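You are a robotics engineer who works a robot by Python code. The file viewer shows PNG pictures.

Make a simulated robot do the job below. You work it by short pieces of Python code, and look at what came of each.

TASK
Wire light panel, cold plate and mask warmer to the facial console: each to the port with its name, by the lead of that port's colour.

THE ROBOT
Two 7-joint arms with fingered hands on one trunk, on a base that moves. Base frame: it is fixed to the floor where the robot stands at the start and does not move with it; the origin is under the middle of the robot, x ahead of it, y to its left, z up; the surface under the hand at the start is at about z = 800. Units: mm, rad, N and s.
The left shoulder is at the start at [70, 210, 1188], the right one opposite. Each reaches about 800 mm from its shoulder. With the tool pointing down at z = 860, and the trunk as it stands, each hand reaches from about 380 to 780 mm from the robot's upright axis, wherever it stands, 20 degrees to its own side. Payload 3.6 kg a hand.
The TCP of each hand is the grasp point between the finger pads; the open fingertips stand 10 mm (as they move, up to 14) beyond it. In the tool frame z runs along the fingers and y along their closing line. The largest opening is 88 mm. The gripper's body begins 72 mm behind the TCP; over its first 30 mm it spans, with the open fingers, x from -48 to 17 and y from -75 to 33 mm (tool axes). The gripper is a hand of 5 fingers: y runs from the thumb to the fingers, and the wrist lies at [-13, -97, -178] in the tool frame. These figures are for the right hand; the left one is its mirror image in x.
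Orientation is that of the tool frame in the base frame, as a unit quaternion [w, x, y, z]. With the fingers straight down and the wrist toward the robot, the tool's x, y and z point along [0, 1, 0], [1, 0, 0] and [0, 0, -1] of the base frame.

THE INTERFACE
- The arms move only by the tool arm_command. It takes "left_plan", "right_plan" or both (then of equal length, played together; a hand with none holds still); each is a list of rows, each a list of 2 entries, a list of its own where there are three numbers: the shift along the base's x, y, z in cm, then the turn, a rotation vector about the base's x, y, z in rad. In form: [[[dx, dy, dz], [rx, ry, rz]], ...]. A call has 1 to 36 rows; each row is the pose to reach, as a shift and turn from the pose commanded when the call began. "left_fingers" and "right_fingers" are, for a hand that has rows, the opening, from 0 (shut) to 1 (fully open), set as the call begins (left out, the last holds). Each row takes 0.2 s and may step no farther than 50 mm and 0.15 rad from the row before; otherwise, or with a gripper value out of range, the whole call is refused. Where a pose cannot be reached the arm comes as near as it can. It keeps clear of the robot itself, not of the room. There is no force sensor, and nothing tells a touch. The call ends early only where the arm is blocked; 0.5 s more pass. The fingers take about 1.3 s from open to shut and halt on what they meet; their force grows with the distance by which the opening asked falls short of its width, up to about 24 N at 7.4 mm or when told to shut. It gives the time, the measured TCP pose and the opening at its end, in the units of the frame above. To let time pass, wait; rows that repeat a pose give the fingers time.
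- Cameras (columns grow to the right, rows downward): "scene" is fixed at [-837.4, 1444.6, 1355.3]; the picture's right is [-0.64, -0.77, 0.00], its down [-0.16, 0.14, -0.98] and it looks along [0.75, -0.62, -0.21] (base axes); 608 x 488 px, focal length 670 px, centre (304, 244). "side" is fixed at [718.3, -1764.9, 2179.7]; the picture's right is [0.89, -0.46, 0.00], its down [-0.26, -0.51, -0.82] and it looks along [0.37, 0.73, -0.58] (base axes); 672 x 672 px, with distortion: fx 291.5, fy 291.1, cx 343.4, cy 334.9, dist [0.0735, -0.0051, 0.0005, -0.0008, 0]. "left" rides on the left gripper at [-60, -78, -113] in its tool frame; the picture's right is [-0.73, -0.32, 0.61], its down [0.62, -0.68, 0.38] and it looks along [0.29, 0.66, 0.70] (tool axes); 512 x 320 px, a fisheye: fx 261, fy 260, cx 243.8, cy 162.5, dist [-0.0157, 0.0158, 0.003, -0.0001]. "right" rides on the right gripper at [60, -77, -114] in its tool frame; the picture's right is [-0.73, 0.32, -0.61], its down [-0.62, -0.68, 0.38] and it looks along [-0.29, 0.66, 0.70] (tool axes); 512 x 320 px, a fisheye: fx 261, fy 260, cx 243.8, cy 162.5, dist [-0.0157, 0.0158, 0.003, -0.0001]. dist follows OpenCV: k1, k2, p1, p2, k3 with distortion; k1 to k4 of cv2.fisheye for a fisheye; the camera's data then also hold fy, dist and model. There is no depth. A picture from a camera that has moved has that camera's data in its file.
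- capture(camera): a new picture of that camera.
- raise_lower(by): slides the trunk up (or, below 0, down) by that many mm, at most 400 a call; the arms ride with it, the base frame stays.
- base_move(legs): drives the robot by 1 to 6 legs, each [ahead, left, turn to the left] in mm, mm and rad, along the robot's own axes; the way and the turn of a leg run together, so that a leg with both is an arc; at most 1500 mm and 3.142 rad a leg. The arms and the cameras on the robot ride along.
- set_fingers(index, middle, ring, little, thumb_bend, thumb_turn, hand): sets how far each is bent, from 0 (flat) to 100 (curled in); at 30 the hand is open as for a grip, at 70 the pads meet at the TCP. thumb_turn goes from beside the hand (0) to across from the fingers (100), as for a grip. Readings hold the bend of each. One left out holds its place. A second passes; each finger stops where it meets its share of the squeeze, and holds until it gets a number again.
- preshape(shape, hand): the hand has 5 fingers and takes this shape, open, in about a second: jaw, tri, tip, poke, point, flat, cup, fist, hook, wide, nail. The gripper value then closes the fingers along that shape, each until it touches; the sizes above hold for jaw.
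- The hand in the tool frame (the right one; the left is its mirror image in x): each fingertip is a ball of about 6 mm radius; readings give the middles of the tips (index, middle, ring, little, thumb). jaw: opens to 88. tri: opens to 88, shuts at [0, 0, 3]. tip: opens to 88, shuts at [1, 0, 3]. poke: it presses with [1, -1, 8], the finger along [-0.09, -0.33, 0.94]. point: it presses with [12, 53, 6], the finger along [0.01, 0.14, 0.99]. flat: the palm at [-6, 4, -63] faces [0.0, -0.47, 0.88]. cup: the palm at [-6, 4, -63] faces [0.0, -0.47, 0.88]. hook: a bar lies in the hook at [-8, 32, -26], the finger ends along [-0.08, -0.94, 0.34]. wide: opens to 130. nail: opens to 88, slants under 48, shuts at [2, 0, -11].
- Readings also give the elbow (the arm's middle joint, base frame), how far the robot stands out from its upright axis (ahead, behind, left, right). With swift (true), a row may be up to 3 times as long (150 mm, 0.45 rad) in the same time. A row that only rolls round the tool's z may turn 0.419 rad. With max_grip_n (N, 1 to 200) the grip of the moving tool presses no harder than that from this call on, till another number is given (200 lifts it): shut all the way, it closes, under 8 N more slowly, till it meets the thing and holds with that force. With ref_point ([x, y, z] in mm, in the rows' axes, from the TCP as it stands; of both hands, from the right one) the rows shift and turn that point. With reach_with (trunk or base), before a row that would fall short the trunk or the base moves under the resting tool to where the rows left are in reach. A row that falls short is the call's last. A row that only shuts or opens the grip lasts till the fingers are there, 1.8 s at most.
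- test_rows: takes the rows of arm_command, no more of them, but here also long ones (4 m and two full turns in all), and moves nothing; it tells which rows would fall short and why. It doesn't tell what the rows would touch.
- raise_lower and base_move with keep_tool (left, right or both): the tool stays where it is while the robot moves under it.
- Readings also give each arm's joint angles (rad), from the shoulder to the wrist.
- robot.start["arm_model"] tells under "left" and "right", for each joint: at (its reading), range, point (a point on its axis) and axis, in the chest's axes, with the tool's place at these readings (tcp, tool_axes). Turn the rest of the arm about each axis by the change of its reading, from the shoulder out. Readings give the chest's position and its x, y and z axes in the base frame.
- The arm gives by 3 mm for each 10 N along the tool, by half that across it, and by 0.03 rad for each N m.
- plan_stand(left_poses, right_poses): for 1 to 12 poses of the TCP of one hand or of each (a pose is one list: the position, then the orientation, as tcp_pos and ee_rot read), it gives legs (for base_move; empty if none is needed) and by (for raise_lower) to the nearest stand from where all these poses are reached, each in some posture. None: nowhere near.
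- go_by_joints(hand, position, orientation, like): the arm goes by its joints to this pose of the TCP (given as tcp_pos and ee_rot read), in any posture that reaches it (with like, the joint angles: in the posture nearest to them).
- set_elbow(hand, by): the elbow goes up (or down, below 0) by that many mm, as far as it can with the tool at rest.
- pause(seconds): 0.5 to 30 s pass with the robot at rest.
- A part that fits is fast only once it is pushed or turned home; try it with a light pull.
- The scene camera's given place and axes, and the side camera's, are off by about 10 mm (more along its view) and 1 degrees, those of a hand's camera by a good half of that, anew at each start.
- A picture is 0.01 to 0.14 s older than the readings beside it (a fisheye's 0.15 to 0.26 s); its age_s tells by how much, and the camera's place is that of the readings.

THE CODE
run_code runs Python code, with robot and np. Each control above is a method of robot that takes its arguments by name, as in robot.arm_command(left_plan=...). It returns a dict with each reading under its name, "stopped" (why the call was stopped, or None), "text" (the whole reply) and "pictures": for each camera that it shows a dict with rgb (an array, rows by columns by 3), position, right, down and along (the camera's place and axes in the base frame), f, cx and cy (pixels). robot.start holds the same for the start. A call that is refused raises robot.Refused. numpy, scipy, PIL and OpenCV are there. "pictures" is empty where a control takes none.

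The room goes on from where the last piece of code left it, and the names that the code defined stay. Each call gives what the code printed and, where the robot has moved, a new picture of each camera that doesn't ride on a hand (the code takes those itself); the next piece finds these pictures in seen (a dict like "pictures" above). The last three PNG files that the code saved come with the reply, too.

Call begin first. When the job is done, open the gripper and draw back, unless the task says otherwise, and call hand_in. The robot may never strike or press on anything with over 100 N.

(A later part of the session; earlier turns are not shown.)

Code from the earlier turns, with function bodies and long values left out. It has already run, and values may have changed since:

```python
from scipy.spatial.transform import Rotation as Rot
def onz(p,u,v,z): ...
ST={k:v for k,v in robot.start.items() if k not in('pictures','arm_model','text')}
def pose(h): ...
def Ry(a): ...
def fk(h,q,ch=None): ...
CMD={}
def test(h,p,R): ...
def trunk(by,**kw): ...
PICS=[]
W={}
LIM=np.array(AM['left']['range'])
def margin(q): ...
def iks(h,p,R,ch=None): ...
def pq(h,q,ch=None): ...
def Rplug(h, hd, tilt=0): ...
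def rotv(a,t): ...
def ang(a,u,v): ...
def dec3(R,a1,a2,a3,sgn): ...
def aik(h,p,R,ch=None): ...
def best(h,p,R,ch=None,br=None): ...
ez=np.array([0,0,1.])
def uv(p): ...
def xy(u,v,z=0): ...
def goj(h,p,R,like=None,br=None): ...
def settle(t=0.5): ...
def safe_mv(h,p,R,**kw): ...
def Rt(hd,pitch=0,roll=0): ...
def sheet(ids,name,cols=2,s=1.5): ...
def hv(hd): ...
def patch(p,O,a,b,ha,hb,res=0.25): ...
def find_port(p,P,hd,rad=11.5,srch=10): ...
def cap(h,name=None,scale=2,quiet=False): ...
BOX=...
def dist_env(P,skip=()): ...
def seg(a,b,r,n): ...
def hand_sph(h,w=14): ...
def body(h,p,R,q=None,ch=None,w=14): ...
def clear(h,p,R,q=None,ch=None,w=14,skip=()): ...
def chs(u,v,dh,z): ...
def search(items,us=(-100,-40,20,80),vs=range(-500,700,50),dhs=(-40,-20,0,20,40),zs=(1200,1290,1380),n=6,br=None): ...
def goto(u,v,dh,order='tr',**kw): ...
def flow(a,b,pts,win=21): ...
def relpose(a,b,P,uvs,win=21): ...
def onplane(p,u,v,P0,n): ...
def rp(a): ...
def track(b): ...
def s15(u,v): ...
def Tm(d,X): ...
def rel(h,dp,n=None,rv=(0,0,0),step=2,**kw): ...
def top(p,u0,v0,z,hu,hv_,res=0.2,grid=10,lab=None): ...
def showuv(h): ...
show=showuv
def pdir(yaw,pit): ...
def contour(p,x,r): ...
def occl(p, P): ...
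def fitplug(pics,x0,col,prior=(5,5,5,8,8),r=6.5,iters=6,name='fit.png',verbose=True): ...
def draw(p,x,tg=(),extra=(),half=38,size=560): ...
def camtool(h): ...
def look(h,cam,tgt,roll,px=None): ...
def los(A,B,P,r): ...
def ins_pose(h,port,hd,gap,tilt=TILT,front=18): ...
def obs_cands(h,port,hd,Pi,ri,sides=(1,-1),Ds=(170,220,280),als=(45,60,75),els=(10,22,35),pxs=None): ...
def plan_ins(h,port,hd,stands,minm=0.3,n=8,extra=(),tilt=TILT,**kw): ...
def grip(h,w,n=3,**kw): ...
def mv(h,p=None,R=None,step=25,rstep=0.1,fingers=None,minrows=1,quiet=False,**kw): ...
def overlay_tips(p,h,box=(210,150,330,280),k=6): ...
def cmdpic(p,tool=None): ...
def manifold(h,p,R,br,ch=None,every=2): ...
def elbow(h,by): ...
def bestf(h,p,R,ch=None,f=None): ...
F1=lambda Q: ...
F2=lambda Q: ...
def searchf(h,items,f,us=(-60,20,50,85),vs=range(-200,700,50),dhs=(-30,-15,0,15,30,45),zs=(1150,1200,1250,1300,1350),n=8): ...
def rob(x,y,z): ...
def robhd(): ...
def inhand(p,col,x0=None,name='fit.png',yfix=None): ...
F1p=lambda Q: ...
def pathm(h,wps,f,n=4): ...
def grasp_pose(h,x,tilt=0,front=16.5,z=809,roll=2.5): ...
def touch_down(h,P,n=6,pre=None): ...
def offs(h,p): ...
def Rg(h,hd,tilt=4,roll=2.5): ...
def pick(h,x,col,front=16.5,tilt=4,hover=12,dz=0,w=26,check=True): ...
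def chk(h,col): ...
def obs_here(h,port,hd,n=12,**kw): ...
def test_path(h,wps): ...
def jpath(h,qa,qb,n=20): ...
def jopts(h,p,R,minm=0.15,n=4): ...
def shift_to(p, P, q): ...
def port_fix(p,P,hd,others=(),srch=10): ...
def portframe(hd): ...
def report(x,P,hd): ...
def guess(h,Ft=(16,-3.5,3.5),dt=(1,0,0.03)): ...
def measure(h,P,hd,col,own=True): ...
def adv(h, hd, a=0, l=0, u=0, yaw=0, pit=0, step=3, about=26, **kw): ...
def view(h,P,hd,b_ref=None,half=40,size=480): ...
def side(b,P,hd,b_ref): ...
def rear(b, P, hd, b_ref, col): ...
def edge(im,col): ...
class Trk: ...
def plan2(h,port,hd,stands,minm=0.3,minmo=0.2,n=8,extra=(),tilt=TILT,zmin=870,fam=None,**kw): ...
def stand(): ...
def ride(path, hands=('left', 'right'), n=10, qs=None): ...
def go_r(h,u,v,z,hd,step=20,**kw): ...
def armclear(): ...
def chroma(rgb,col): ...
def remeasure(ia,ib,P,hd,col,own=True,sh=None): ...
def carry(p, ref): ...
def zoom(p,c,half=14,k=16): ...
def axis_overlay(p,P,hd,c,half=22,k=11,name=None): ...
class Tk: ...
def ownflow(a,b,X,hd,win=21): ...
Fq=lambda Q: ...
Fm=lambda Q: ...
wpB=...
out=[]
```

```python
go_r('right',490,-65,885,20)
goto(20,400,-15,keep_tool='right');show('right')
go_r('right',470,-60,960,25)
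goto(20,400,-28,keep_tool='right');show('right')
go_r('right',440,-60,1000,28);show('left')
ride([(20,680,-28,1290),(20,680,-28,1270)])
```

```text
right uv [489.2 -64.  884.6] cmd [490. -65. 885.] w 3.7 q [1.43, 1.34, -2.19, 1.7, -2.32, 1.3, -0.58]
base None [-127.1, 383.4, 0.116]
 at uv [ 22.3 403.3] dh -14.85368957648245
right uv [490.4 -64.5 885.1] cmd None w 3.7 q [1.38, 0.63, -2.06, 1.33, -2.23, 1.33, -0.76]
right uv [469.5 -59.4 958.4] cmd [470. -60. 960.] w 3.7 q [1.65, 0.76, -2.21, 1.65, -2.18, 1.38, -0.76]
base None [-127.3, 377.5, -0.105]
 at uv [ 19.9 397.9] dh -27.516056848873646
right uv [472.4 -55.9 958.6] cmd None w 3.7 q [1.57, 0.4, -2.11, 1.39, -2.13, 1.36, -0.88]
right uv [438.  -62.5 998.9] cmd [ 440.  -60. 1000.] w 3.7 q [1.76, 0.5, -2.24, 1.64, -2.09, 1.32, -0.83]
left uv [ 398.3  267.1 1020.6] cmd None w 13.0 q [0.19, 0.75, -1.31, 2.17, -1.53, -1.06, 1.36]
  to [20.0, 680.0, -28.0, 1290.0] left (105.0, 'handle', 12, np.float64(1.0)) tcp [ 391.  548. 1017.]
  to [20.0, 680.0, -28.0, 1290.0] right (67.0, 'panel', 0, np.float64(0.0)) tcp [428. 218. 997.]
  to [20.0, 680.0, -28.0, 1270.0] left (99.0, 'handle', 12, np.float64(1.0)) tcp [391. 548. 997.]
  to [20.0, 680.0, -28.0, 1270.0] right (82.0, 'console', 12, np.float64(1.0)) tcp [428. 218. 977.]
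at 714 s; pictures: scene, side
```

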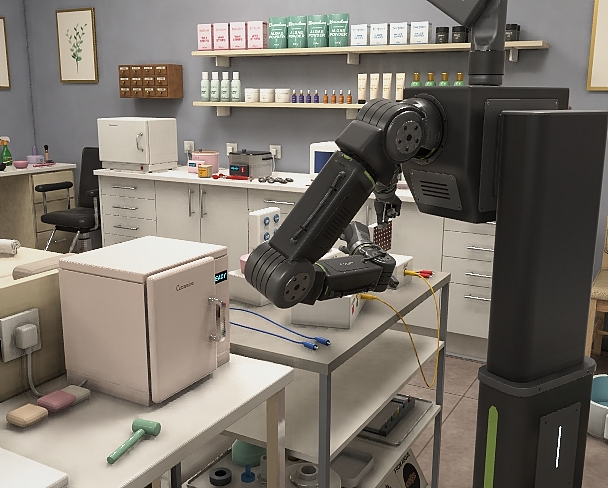

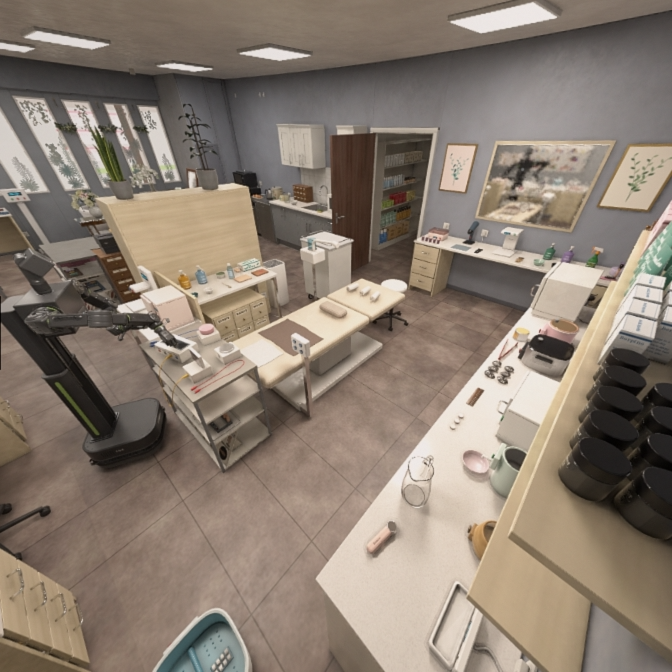

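```python
goto(20,680,-28);settle();show('left');show('right')
pL,RL2=pose('left')
print(test('left',xy(330,640,1010),RL2)[:80])
safe_mv('left',xy(340,640,1010),RL2,step=20);armclear()
for z in (1000,1040):
    Q,M_,EL=aik('right',xy(380,330,z),Rg('right',188));k=Fm(Q);print(z,Q[k][:1].round(2),M_[k][:1])
    if k.any():print(jpath('right',np.array(ST['right_joint angles']),Q[k][0]))
```

```text
base None [-229.3, 631.9, -0.107]
 at uv [ 18.2 672. ] dh -27.63064840789981
left uv [ 396.2  549.  1020.5] cmd None w 13.0 q [0.19, 0.75, -1.31, 2.18, -1.53, -1.06, 1.36]
right uv [436.4 219.5 999.3] cmd None w 3.7 q [1.76, 0.5, -2.24, 1.64, -2.09, 1.32, -0.83]
every row is in reach
left fingertips at the last pose, as now bent (base frame)
left uv [ 340.2  641.6 1010.2] cmd [ 340.  640. 1010.] w 13.0 q [-0.02, 0.98, -1.41, 2.28, -1.82, -1.23, 1.51]
  arm-arm 290 left [(153.0, 'handle', 12), (176.0, 'cabinet', 8)] right [(104.0, 'console', 12), (180.0, 'cabinet', 35)]
1000 [[ 1.6  0.7 -2.   1.5  2.4 -1.  -1.4]] [0.4]
(217, 69, 198, 28)
1040 [[ 1.7  0.8 -2.   1.6  2.4 -1.  -1.4]] [0.4]
(220, 71, 201, 26)
at 718 s; pictures: scene, side
```

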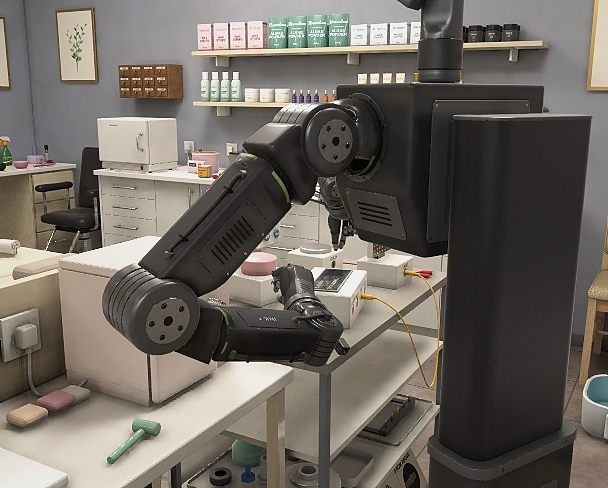

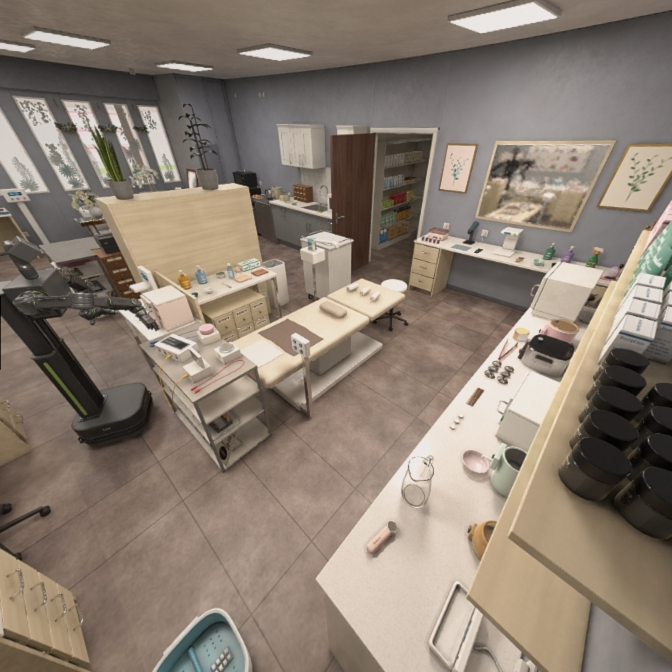

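```python
ok=safe_mv('right',xy(400,170,1050),Rg('right',28),step=20)
tp,tR=xy(385,340,1030),Rg('right',188)
Q,M_,EL=aik('right',tp,tR);k=Fm(Q);qg=Q[k][0];print(qg.round(2),jpath('right',np.array(ST['right_joint angles']),qg))
c=jpath('right',np.array(ST['right_joint angles']),qg)
if c[0]>60 and c[1]>60:
    try:
        goj('right',tp,tR,like=qg)
    except robot.Refused as e:print('refused',e)
settle();p=cap('right','r.png',2.2)
```

```text
right uv [ 400.   169.1 1050.7] cmd [ 400.  170. 1050.] w 3.7 q [1.9, 0.7, -2.26, 1.76, -2.08, 1.33, -0.96]
[ 1.7  0.7 -2.   1.5  2.4 -1.  -1.4] (249, 115, 204, 17)
   [1.68, 0.73, -2.03, 1.54, 2.43, -1.0, -1.38] m 0.42 elb [  42.4  212.2 1308.9]
right uv [ 384.2  338.  1030.3] cmd [ 385.  340. 1030.] w 3.7 q [1.65, 0.75, -2.0, 1.56, 2.39, -1.0, -1.36]
pic 329 right [ 193.1  365.7 1136.3]
at 725 s; pictures: scene, side, r.png
```

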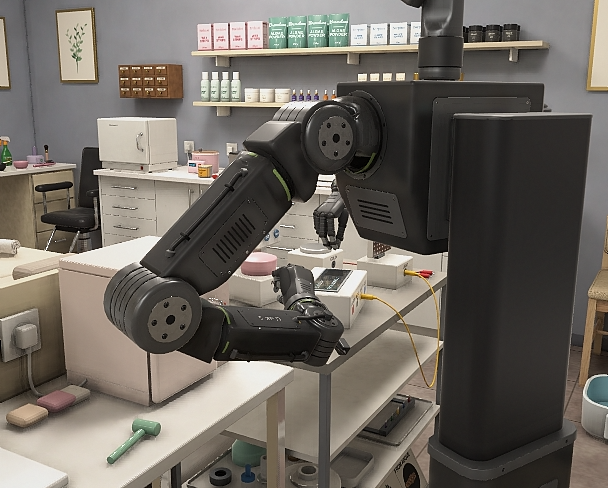

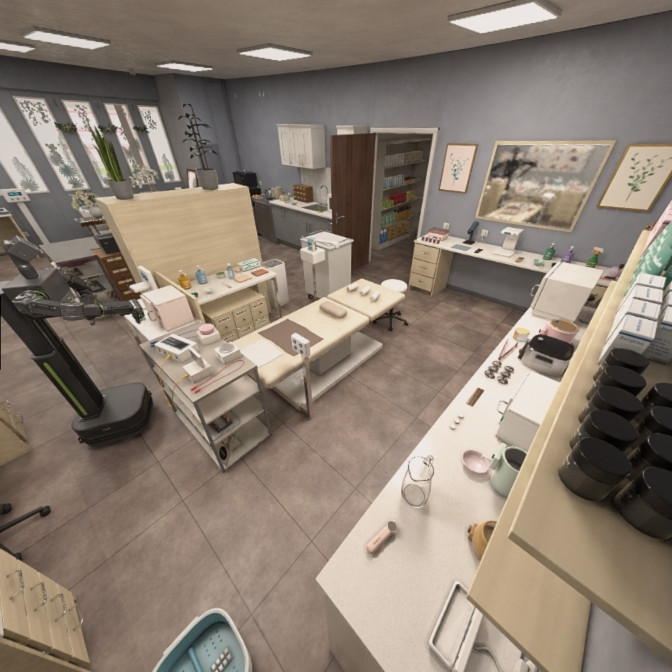

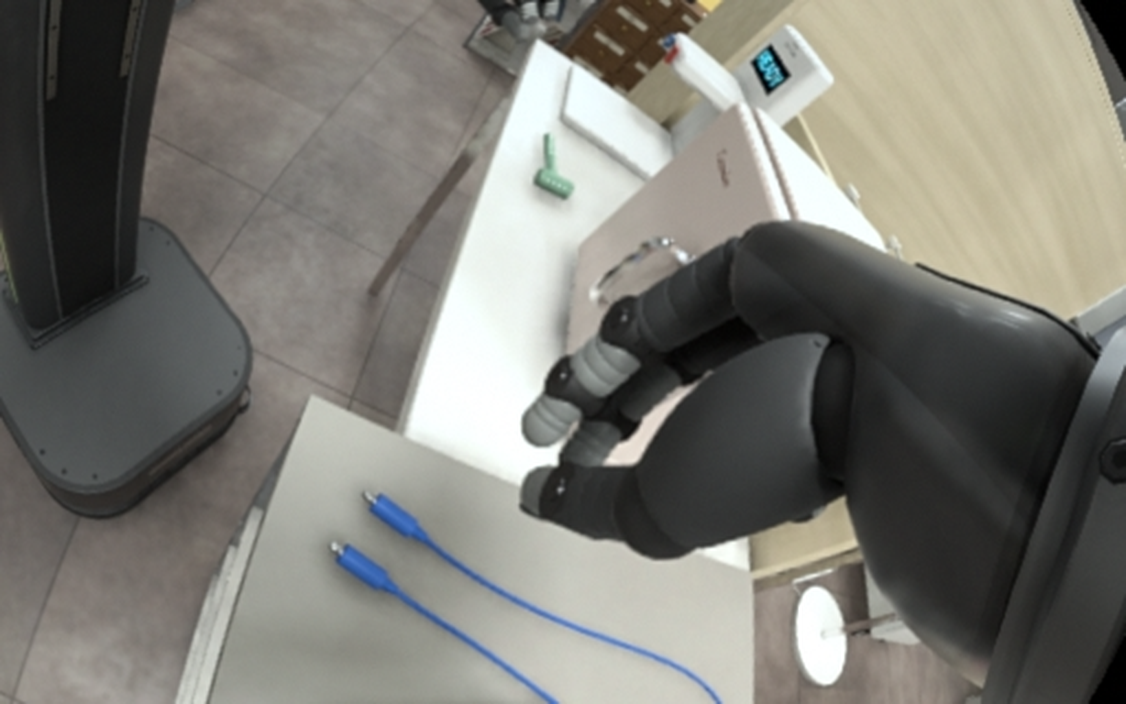

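```python
p=PICS[329]
def init_plug(p,f,b,s=2.2):
    F=onz(p,f[0]/s,f[1]/s,806.5);B=onz(p,b[0]/s,b[1]/s,806.5);d=F-B;return np.array(list(F)+[np.degrees(np.arctan2(d[1],d[0]))%360,0])
xB1=fitplug([p],init_plug(p,(343,553),(380,579)),'blue',prior=(8,8,.01,10,.01))
xB2=fitplug([p],init_plug(p,(376,502),(412,528)),'blue',prior=(8,8,.01,10,.01))
grip('right',25)
trunk(1270-ST['chest position'][2])
gp=xB1[:3]-hv(xB1[3])*17;gp[2]=812;gR=Rg('right',xB1[3])
print(test_path('right',[(gp+ez*100,gR),(gp+ez*30,gR),(gp,gR)]),clear('right',gp,gR,w=25,skip=('table',)))
safe_mv('right',gp+ez*30,gR,step=15)
settle();p=cap('right','r.png',2.2)
xB1=fitplug([p],xB1,'blue',prior=(8,8,.01,10,.01));xB2=fitplug([p],xB2,'blue',prior=(8,8,.01,10,.01),name=None)
```

```text
plug F uv [391.2 357.8 806.5] yaw 184.6 pitch -0.0 r 6.57 n [37] rms 0.10
plug F uv [403.3 396.8 806.5] yaw 184.4 pitch -0.0 r 6.51 n [37] rms 0.08
grip 24.2 [59.0, 59.0, 95.0, 96.0, 59.0, 100.0] [8.0, 18.2, 3.2] [-7.1, 17.9, 3.9] [0.0, -19.1, 3.3]
trunk None [-228.1, 638.9, 1267.6]
every row is in reach [(16.0, 'console', 32), (73.0, 'ltable', 4), (146.0, 'cabinet', 11)]
right uv [406.5 352.3 842.4] cmd [407.4 352.8 842. ] w 24.6 q [1.29, 0.53, -1.98, 1.18, 2.41, -0.85, -1.57]
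pic 330 right [205.  389.1 947.5]
plug F uv [392.2 355.5 806.5] yaw 184.5 pitch -0.0 r 6.67 n [27] rms 0.04
plug F uv [404.1 394.4 806.5] yaw 184.5 pitch -0.0 r 6.61 n [27] rms 0.10
at 730 s; pictures: scene, side, r.png, fit.png
```

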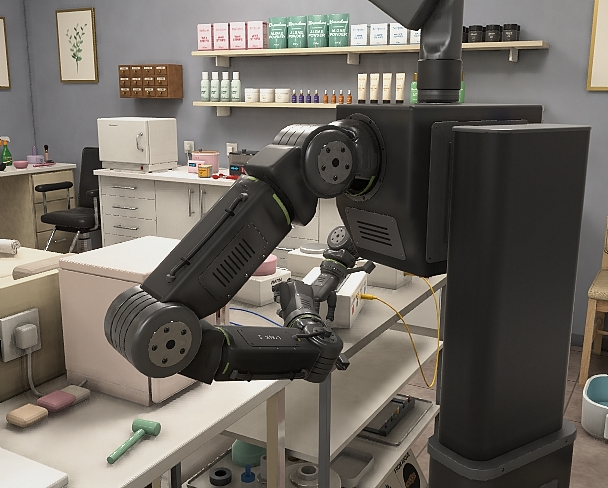

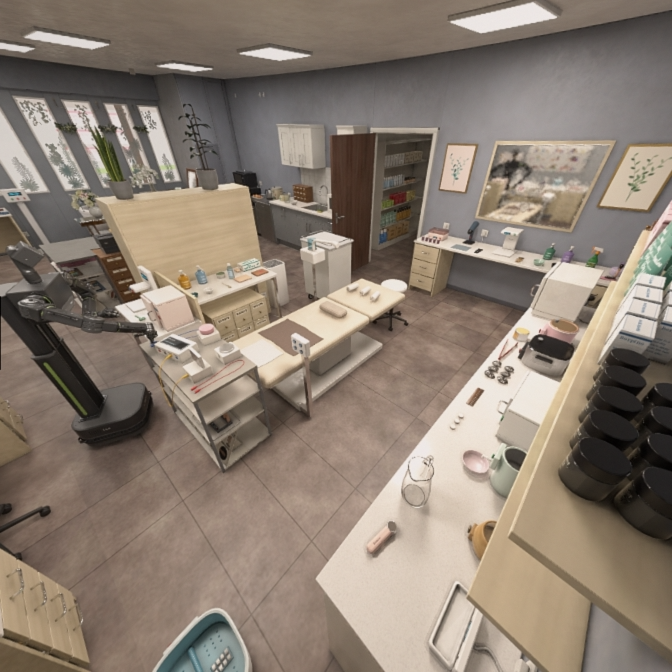

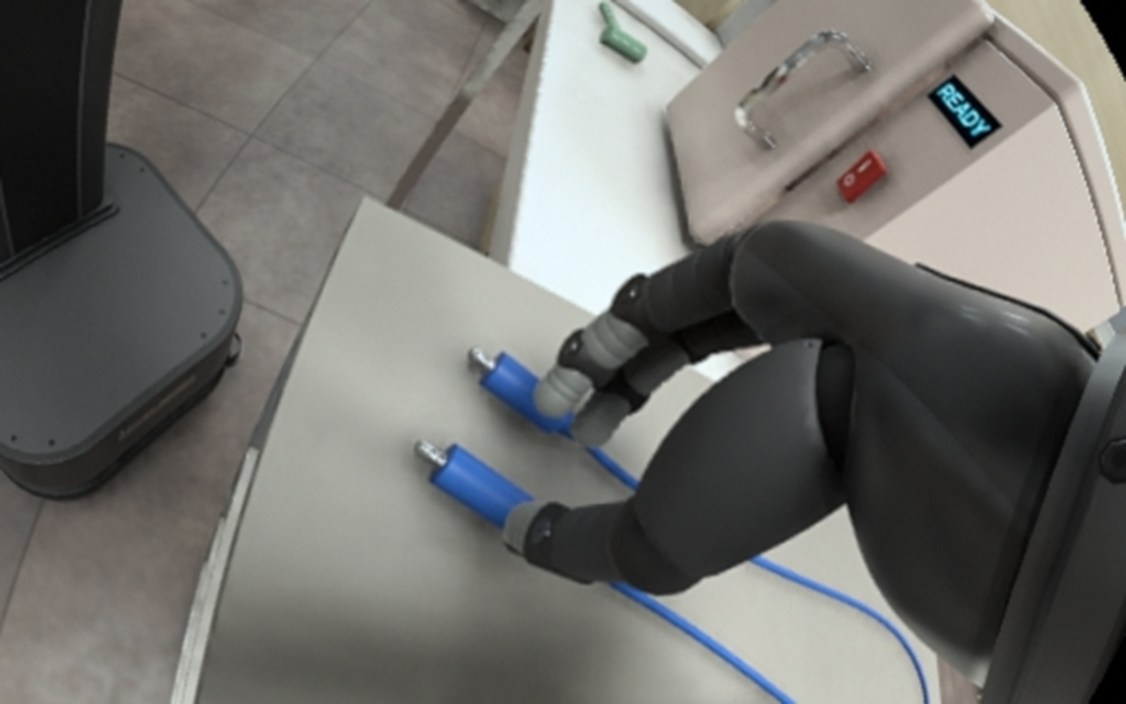

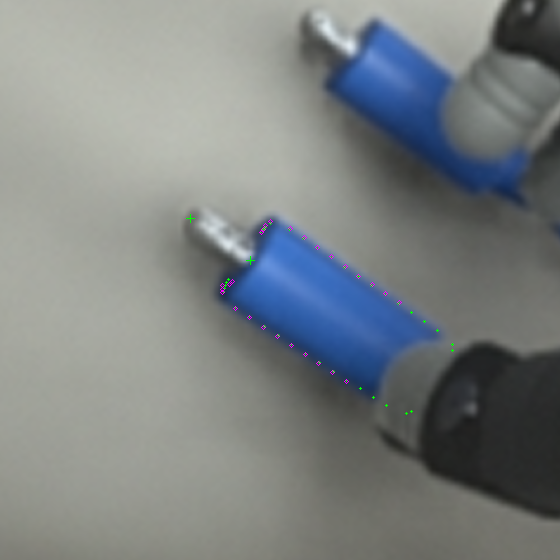

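```python
xB1=pick('right',xB1,'blue',front=17,w=25)
show('right')
```

```text
plug F uv [392.3 356.1 806.5] yaw 184.4 pitch -0.0 r 6.70 n [28] rms 0.07
[(15.0, 'console', 32), (75.0, 'ltable', 4), (146.0, 'cabinet', 11)]
plug F uv [393.3 356.8 806.5] yaw 184.5 pitch -0.0 r 6.68 n [30] rms 0.08
off [-1.2 -0.2  1.8]
 cmd z 812.8 read 811.6 moved 1.35 (0.78, -1.5)
 cmd z 811.8 read 810.6 moved 0.25 (0.49, 0.18)
plug F uv [389.8 357.  806.5] yaw 184.1 pitch -0.0 r 6.82 n [31] rms 0.21
F in tool [18.5 -1.   5.1] [408.  352.3 810.4]
right uv [408.8 352.9 810.6] cmd [408.3 351.6 811.8] w 25.0 q [1.21, 0.48, -1.94, 1.05, 2.4, -0.87, -1.64]
at 737 s; pictures: scene, side, right.png, fit.png
```

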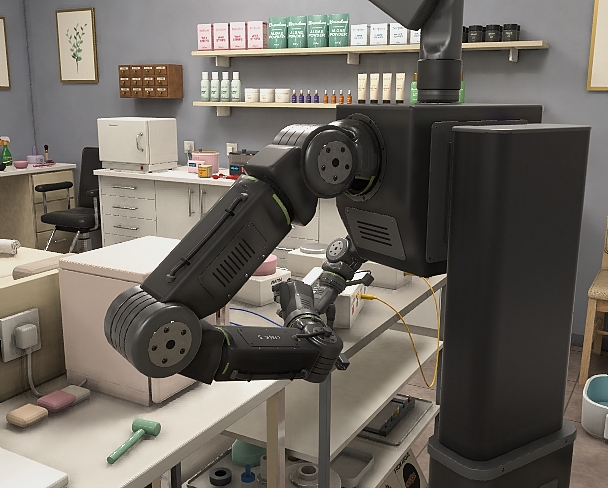

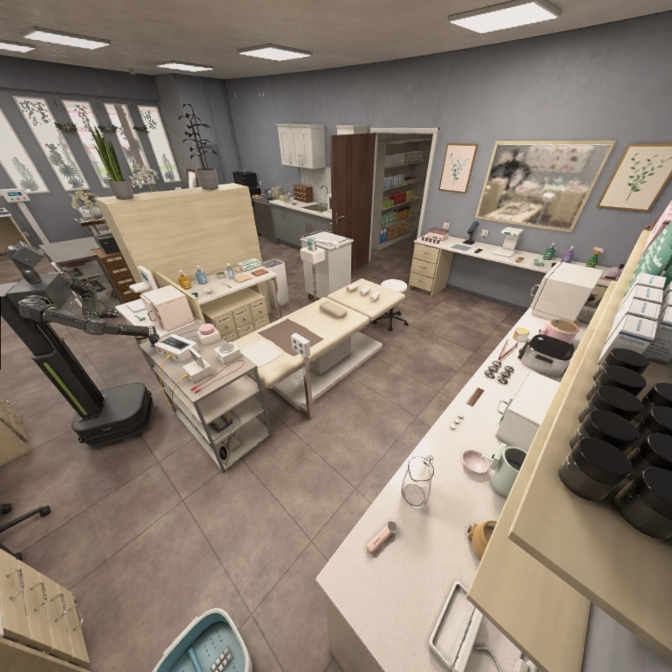

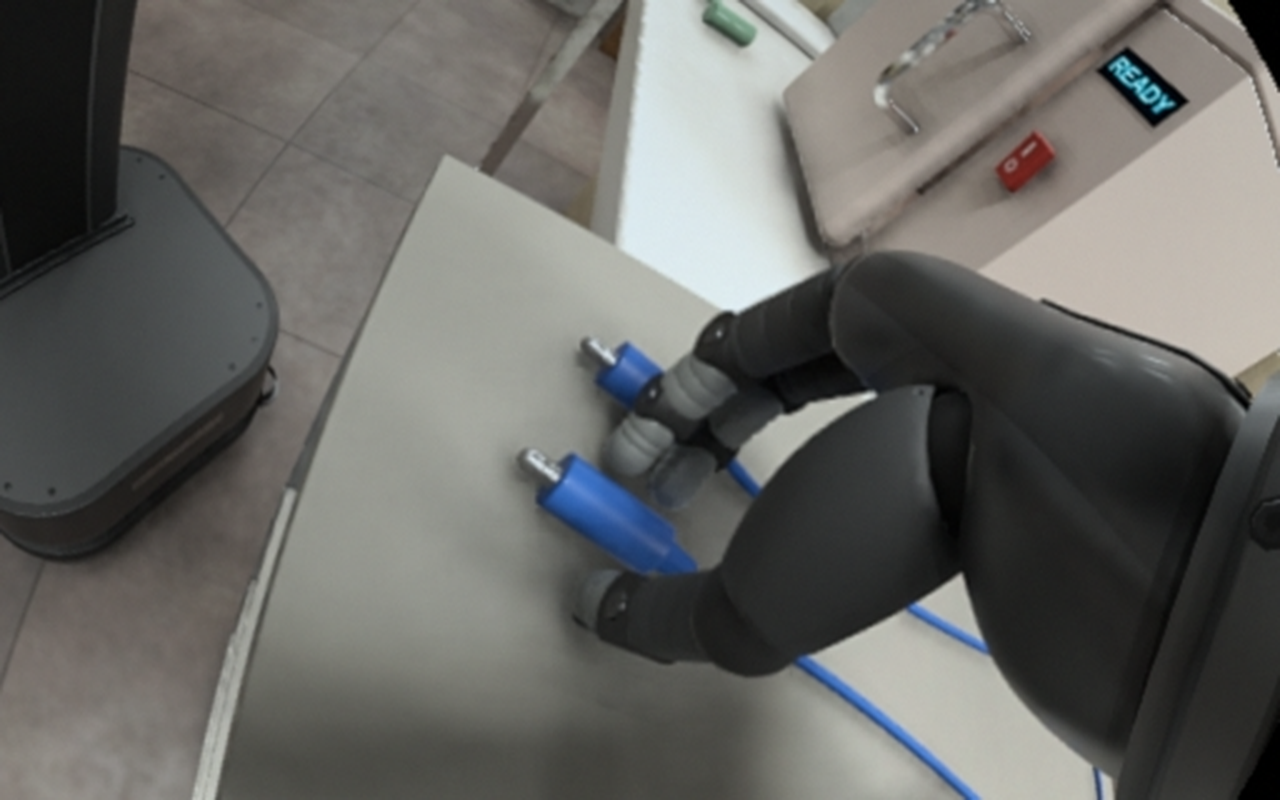

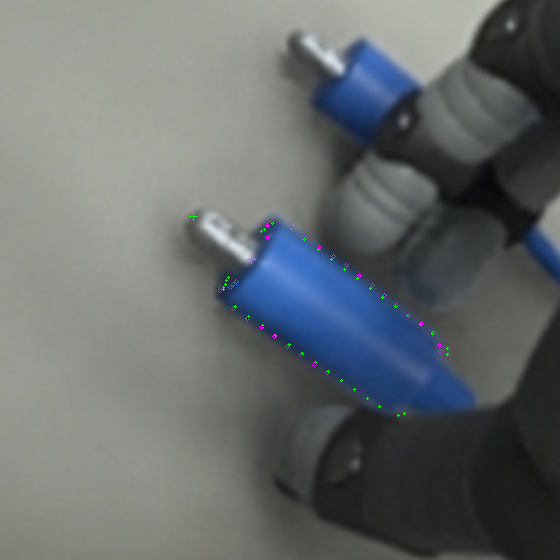

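```python
rel('right',hv(184)*1.0+ez*0.3,n=1);settle()
grip('right',0,n=8,max_grip_n=8)
p1=chk('right','blue')
rel('right',ez*16,step=2.5)
p2=chk('right','blue')
sheet([p1['id'],p2['id']],'s.png',cols=2,s=1.5)
wpB=[(400,345,850,165),(395,335,865,135),(385,325,875,105),(372,310,880,75),(358,270,880,55),(350,200,880,42),(350,110,880,36),(362,10,860,36)]
print(test_path('right',[(xy(*w[:3]),Rg('right',w[3])) for w in wpB]))
for w in wpB:print(w,clear('right',xy(*w[:3]),Rg('right',w[3]),w=8,skip=('table',))[:2])
```

```text
grip 10.8 [66.0, 66.0, 100.0, 100.0, 64.0, 100.0] [6.9, 11.6, 3.1] [-6.8, 9.8, 4.5] [0.0, -12.0, 2.0]
in hand: F [17.8 -0.8  3. ] on y=-0.7: [17.7 -0.7  3.3] dir [0.983, 0.1, 0.154]
   width 11.3
in hand: F [15.6  1.   6.8] on y=-0.9: [16.7 -0.9  4.1] dir [0.999, -0.047, -0.006]
   width 9.9
every row is in reach
(400, 345, 850, 165) [(49.0, 'console', 32), (104.0, 'ltable', 0)]
(395, 335, 865, 135) [(42.0, 'console', 23), (122.0, 'ltable', 0)]
(385, 325, 875, 105) [(33.0, 'console', 23), (140.0, 'ltable', 0)]
(372, 310, 880, 75) [(33.0, 'console', 20), (158.0, 'ltable', 12)]
(358, 270, 880, 55) [(18.0, 'console', 2), (192.0, 'cabinet', 35)]
(350, 200, 880, 42) [(34.0, 'console', 1), (231.0, 'cabinet', 35)]
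(350, 110, 880, 36) [(58.0, 'console', 0), (215.0, 'light', 4)]
(362, 10, 860, 36) [(69.0, 'console', 4), (113.0, 'light', 4)]
at 743 s; pictures: scene, side, fit.png, s.png
```

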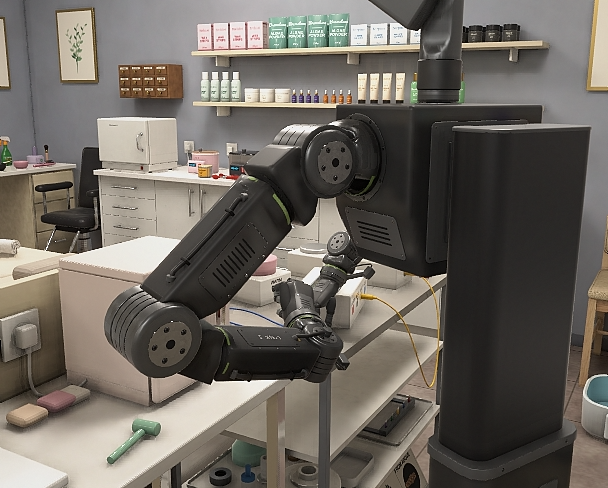

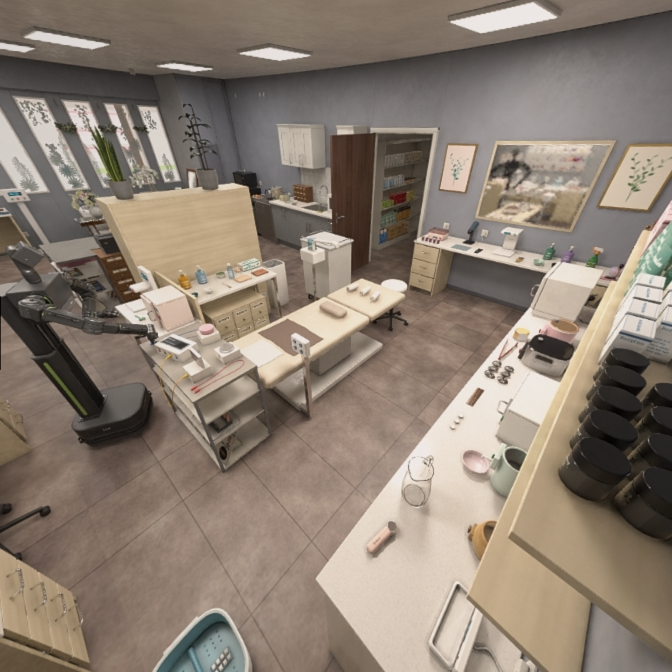

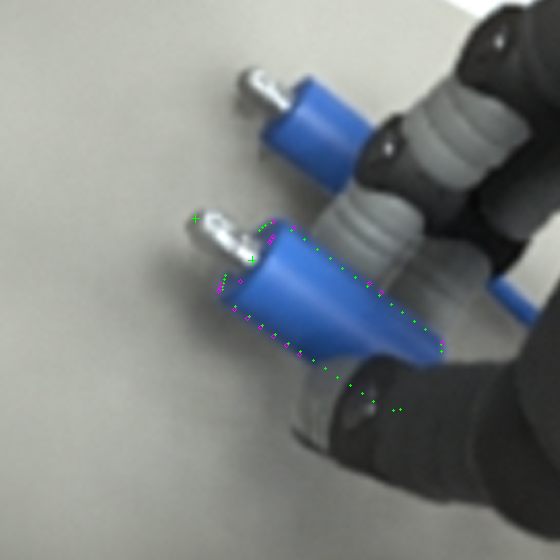

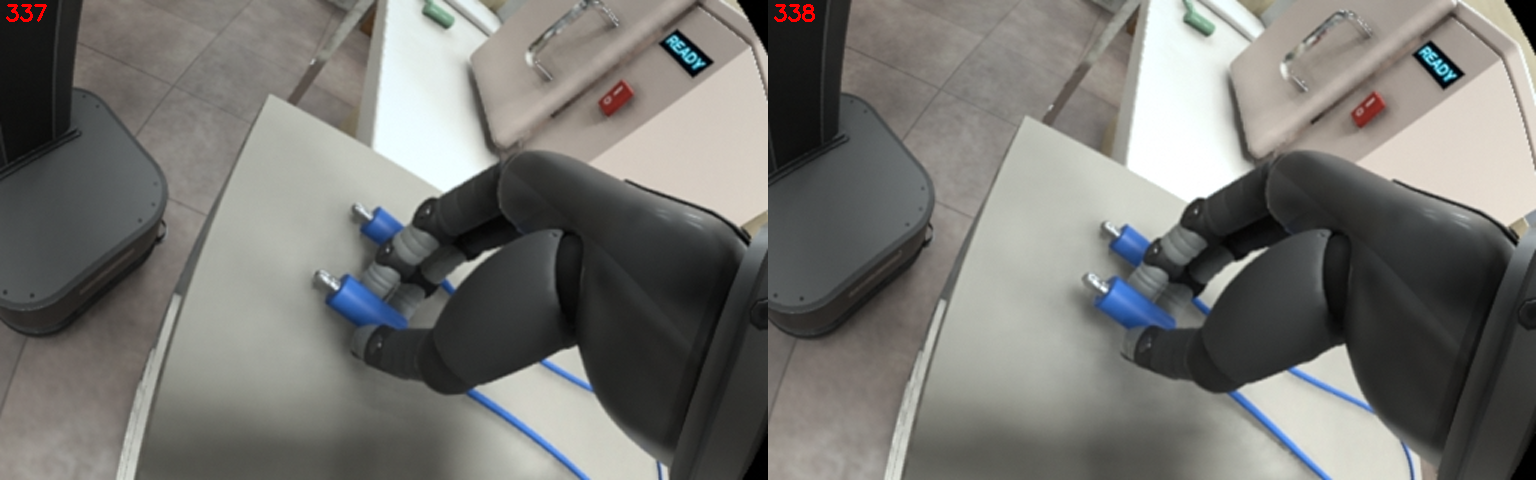

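```python
ids=[]
for w in [(400,350,870,170),(392,345,900,135),(382,340,905,100),(368,330,905,70)]:
    go_r('right',*w,step=10,rstep=0.07)
    p=chk('right','blue')
    if w[3] in(135,70):ids+=[p['id'],cap('left',quiet=True)['id']]
sheet(ids,'s.png',cols=2,s=1.5)
```

```text
right uv [400.3 350.6 869.8] cmd [400. 350. 870.] w 9.5 q [1.37, 0.67, -2.0, 1.43, 2.31, -0.63, -1.26]
in hand: F [17.5 -1.2  3.7] on y=-0.9: [17.3 -0.9  4.2] dir [0.915, 0.199, 0.351]
   width 10.7
right uv [394.5 344.1 897.2] cmd [392. 345. 900.] w 10.7 q [1.78, 0.6, -2.58, 1.79, 2.69, 0.07, -0.91]
in hand: F [16.4  0.8  6.9] on y=-0.9: [17.3 -0.9  4.5] dir [0.999, -0.027, 0.017]
   width 10.7
NOT OK right hand would fall short: row 1, 2, 3, 4, 5 (row 1: joint 3, 5 at its end (1 is at the shoulder); short by 5.0 mm and 0.122 rad; another posture of the arm reaches the last pose; with reach_with the robot looks for a place from which the rows are in reach)
right fingertips at the last pose, as now bent (base frame): [[240.0, 467.0, 902.0], [243.0, 452.0, 901.0], [231.0, 432.0, 957.0], [230.0, 421.0, 961.0], [220.0, 455.0, 901.0]]
Traceback (most recent call last):
  File "code144", line 3, in <module>
    go_r('right',*w,step=10,rstep=0.07)
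    ~~~~^^^^^^^^^^^^^^^^^^^^^^^^^^^^^^^
  File "code105", line 2, in go_r
    if not safe_mv(h,xy(u,v,z),Rg(h,hd),step=step,**kw):raise RuntimeError('reach')
                                                        ^^^^^^^^^^^^^^^^^^^^^^^^^^^
RuntimeError: reach
at 748 s; pictures: scene, side, fit.png
```

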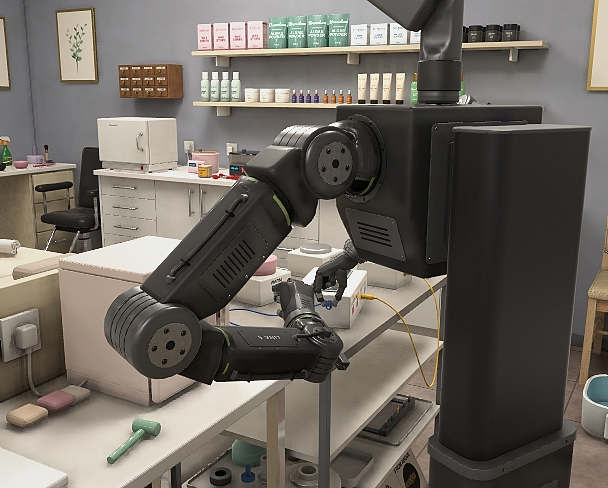

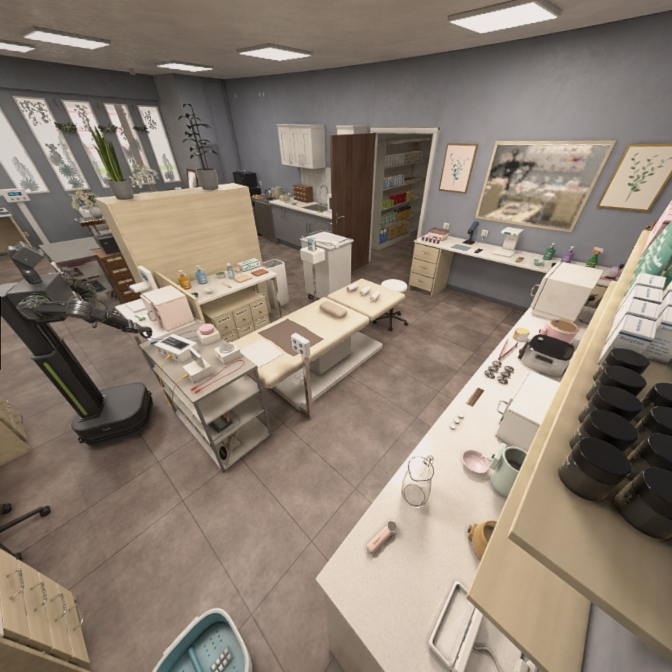

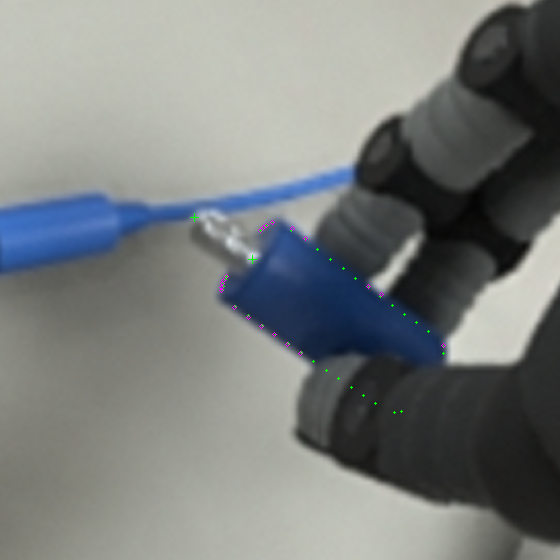

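```python
def manif(h,p=None,R=None,ch=None,f=None,every=3):
    if p is None:p,R=CMD.get(h,pose(h))
    Q,M_,EL=aik(h,p,R,ch);k=np.ones(len(Q),bool) if f is None else f(Q);Q=Q[k];M_=M_[k];EL=EL[k];o=np.lexsort((Q[:,0],np.sign(Q[:,5])))
    for i in o[::every]:print(Q[i].round(2).tolist(),'m %.2f'%M_[i],uv(EL[i]).round())
print(uv(ST['right_elbow']));manif('right',f=lambda Q:Q[:,2]<0,every=2)
sheet(ids,'s.png',cols=2,s=1.5)
```

```text
[ 139.4  195.8 1298.6]
[0.26, 0.35, -0.28, 1.81, 0.82, -1.36, -0.47] m 0.05 [ 28. 324. 991.]
[0.32, 0.5, -0.44, 1.81, 0.91, -1.23, -0.35] m 0.18 [  20.  285. 1013.]
[0.42, 0.64, -0.63, 1.81, 0.99, -1.09, -0.25] m 0.32 [  17.  249. 1041.]
[0.56, 0.76, -0.86, 1.81, 1.06, -0.95, -0.15] m 0.46 [  20.  219. 1074.]
[0.75, 0.85, -1.13, 1.81, 1.12, -0.8, -0.04] m 0.61 [  29.  195. 1111.]
[0.99, 0.89, -1.45, 1.81, 1.17, -0.65, 0.06] m 0.70 [  44.  178. 1151.]
[1.25, 0.89, -1.78, 1.81, 1.19, -0.49, 0.18] m 0.70 [  63.  169. 1191.]
[1.48, 0.83, -2.09, 1.81, 1.17, -0.33, 0.34] m 0.48 [  86.  169. 1230.]
[1.66, 0.73, -2.35, 1.81, 1.0, -0.18, 0.64] m 0.21 [ 112.  177. 1266.]
[0.26, 0.35, -0.28, 1.81, -2.33, 1.36, 2.67] m 0.05 [ 28. 324. 991.]
[0.32, 0.5, -0.44, 1.81, -2.23, 1.23, 2.79] m 0.18 [  20.  285. 1013.]
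[0.42, 0.64, -0.63, 1.81, -2.15, 1.09, 2.89] m 0.11 [  17.  249. 1041.]
[0.56, 0.76, -0.86, 1.81, -2.08, 0.95, 3.0] m 0.01 [  20.  219. 1074.]
[1.37, 0.86, -1.94, 1.81, -1.95, 0.41, -2.89] m 0.11 [  74.  168. 1211.]
[1.57, 0.78, -2.23, 1.81, -2.02, 0.26, -2.69] m 0.31 [  99.  172. 1248.]
[1.73, 0.67, -2.46, 1.81, -2.44, 0.12, -2.13] m 0.10 [ 126.  185. 1282.]
at 748 s; pictures: s.png
```

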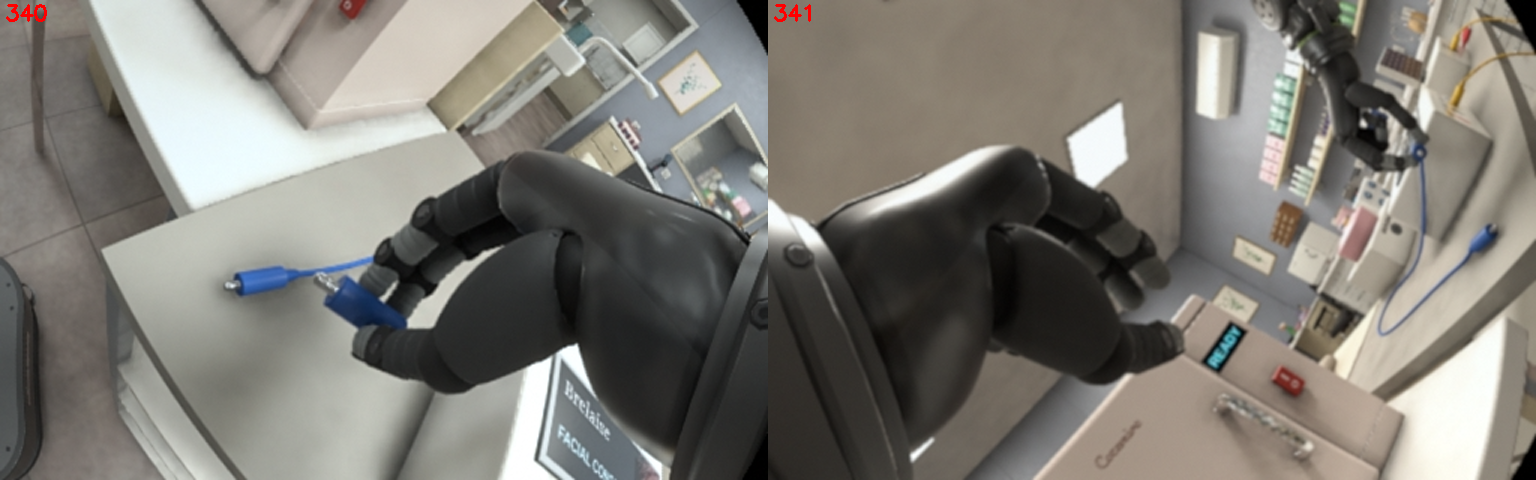

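```python
def jdev(h,qb,n=20):
    qa=np.array(ST[h+'_joint angles']);p0,R0,_,_=fk(h,qa);out=[]
    for t in np.linspace(0,1,n):
        p,R,_,_=fk(h,qa*(1-t)+qb*t);out.append(list(uv(p-p0))+[np.degrees(np.linalg.norm(Rot.from_matrix(R@R0.T).as_rotvec()))])
    out=np.array(out);print('  dev min',out.min(0).round(),'max',out.max(0).round(),'arm,env',jpath(h,qa,qb)[:2])
for q in ([1.48,0.83,-2.09,1.81,1.17,-0.33,0.34],[1.25,0.89,-1.78,1.81,1.19,-0.49,0.18],[0.99,0.89,-1.45,1.81,1.17,-0.65,0.06]):jdev('right',np.array(q))
for hd,pos in [(100,(382,340,905)),(70,(368,330,905)),(45,(350,260,900)),(36,(350,150,890))]:
    print(hd);manif('right',xy(*pos),Rg('right',hd),f=Fm,every=3)
```

```text
dev min [-11.   0.   0.   0.] max [ 1. 37.  4.  9.] arm,env (228, 66)
  dev min [-11.  -2.   0.   0.] max [ 0. 61.  6. 13.] arm,env (205, 66)
  dev min [-11.   0.  -0.   0.] max [ 0. 94. 10. 18.] arm,env (174, 66)
100
[0.05, -0.03, -0.07, 2.02, 0.17, -1.41, -0.16] m 0.00 [ 29. 446. 961.]
[0.1, 0.23, -0.25, 2.02, 0.28, -1.35, 0.11] m 0.06 [  6. 376. 969.]
[0.19, 0.47, -0.46, 2.02, 0.37, -1.27, 0.37] m 0.15 [ -5. 308. 996.]
[0.37, 0.69, -0.73, 2.02, 0.43, -1.16, 0.64] m 0.25 [  -2.  248. 1040.]
[0.65, 0.85, -1.11, 2.02, 0.46, -1.04, 0.92] m 0.37 [  15.  202. 1096.]
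[1.05, 0.9, -1.59, 2.02, 0.46, -0.92, 1.21] m 0.49 [  45.  175. 1159.]
[1.44, 0.83, -2.07, 2.02, 0.4, -0.81, 1.53] m 0.49 [  83.  169. 1222.]
[1.72, 0.67, -2.44, 2.02, 0.29, -0.71, 1.91] m 0.13 [ 127.  185. 1280.]
70
[-0.01, -0.12, -0.14, 2.08, -0.29, -1.4, 0.31] m 0.01 [ 25. 483. 961.]
[1.09, 0.81, -1.68, 2.08, 0.34, -1.36, 1.77] m 0.06 [  72.  183. 1156.]
[1.44, 0.73, -2.1, 2.08, 0.42, -1.25, 2.04] m 0.16 [ 113.  181. 1220.]
[1.7, 0.56, -2.42, 2.08, 0.47, -1.13, 2.31] m 0.14 [ 156.  203. 1278.]
45
[1.42, 0.79, -2.05, 1.99, 0.54, -1.41, 2.24] m 0.01 [  96.  175. 1216.]
[1.68, 0.63, -2.41, 1.99, 0.65, -1.25, 2.47] m 0.16 [ 139.  191. 1273.]
36
[0.81, 0.91, -1.21, 1.73, 0.38, -1.41, 1.77] m 0.00 [  21.  184. 1128.]
[1.19, 0.93, -1.73, 1.73, 0.53, -1.3, 1.99] m 0.11 [  46.  166. 1185.]
[1.54, 0.84, -2.21, 1.73, 0.66, -1.16, 2.21] m 0.25 [  81.  166. 1240.]
at 748 s; pictures: none, as the robot has not moved
```

```python
p_,R_=CMD['right']
goj('right',p_,R_,like=[1.48,0.83,-2.09,1.81,1.17,-0.33,0.34])
chk('right','blue')
ids=[]
for w in [(385,340,900,105),(372,325,895,78)]:
    go_r('right',*w,step=10,rstep=0.07)
    p=chk('right','blue');ids+=[p['id'],cap('left',quiet=True)['id']]
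sheet(ids,'s.png',cols=2,s=1.5)
```

```text
[1.48, 0.83, -2.09, 1.81, 1.17, -0.33, 0.34] m 0.48 elb [  17.9  188.4 1230.5]
Traceback (most recent call last):
  File "code147", line 2, in <module>
    goj('right',p_,R_,like=[1.48,0.83,-2.09,1.81,1.17,-0.33,0.34])
    ~~~^^^^^^^^^^^^^^^^^^^^^^^^^^^^^^^^^^^^^^^^^^^^^^^^^^^^^^^^^^^
  File "code17", line 6, in goj
    r=upd(robot.go_by_joints(hand=h,position=[float(x) for x in p],orientation=R2q(R),like=[float(x) for x in like]))
          ~~~~~~~~~~~~~~~~~~^^^^^^^^^^^^^^^^^^^^^^^^^^^^^^^^^^^^^^^^^^^^^^^^^^^^^^^^^^^^^^^^^^^^^^^^^^^^^^^^^^^^^^^^
Refused: it found no way there; nothing moved
at 748 s; pictures: scene, side
```

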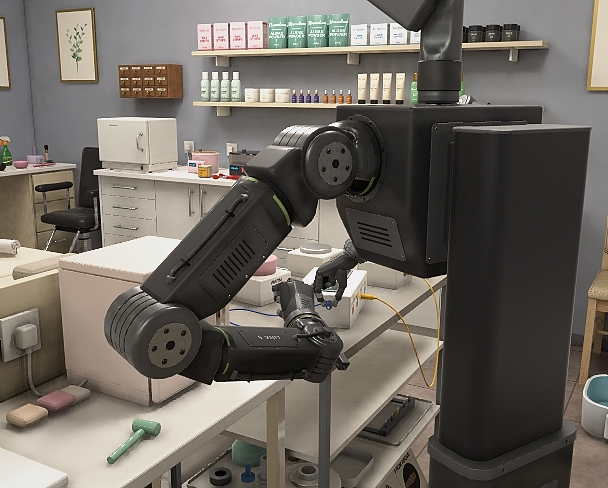

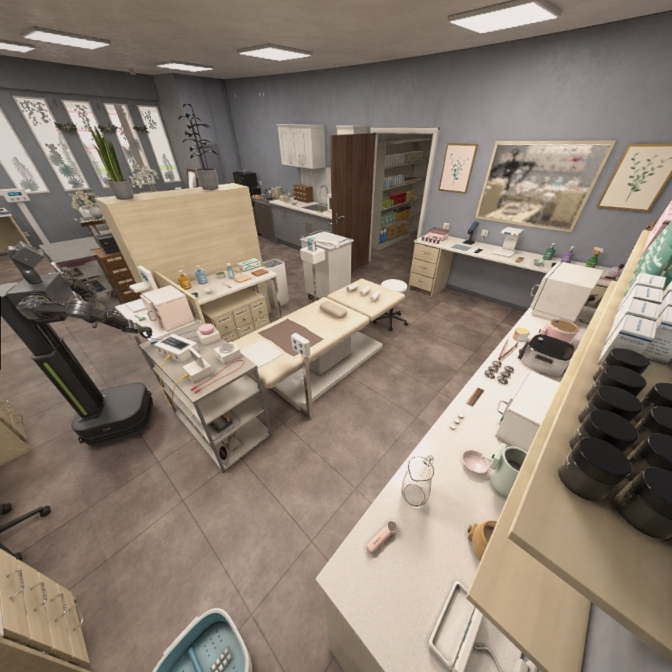

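```python
go_r('right',398,348,880,163,step=10,rstep=0.07)
chk('right','blue')
print(uv(ST['right_elbow']))
manif('right',f=Fm,every=3)
```

```text
right uv [399.2 349.7 878.7] cmd [398. 348. 880.] w 9.3 q [1.52, 0.65, -2.23, 1.52, 2.51, -0.44, -1.25]
in hand: F [17.3  0.3  5.9] on y=-0.8: [17.8 -0.8  4.4] dir [1.0, -0.02, 0.008]
   width 10.3
[ 132.4  190.9 1238.1]
[0.49, 0.47, -0.54, 1.5, 1.22, -1.35, -0.93] m 0.06 [  62.  277. 1033.]
[0.65, 0.63, -0.86, 1.5, 1.43, -1.14, -0.88] m 0.28 [  61.  235. 1072.]
[0.88, 0.73, -1.24, 1.5, 1.65, -0.92, -0.87] m 0.50 [  71.  205. 1119.]
[1.16, 0.76, -1.67, 1.5, 1.92, -0.7, -0.93] m 0.71 [  92.  189. 1170.]
[1.43, 0.69, -2.08, 1.5, 2.31, -0.52, -1.13] m 0.49 [ 121.  188. 1219.]
at 751 s; pictures: scene, side, fit.png
```

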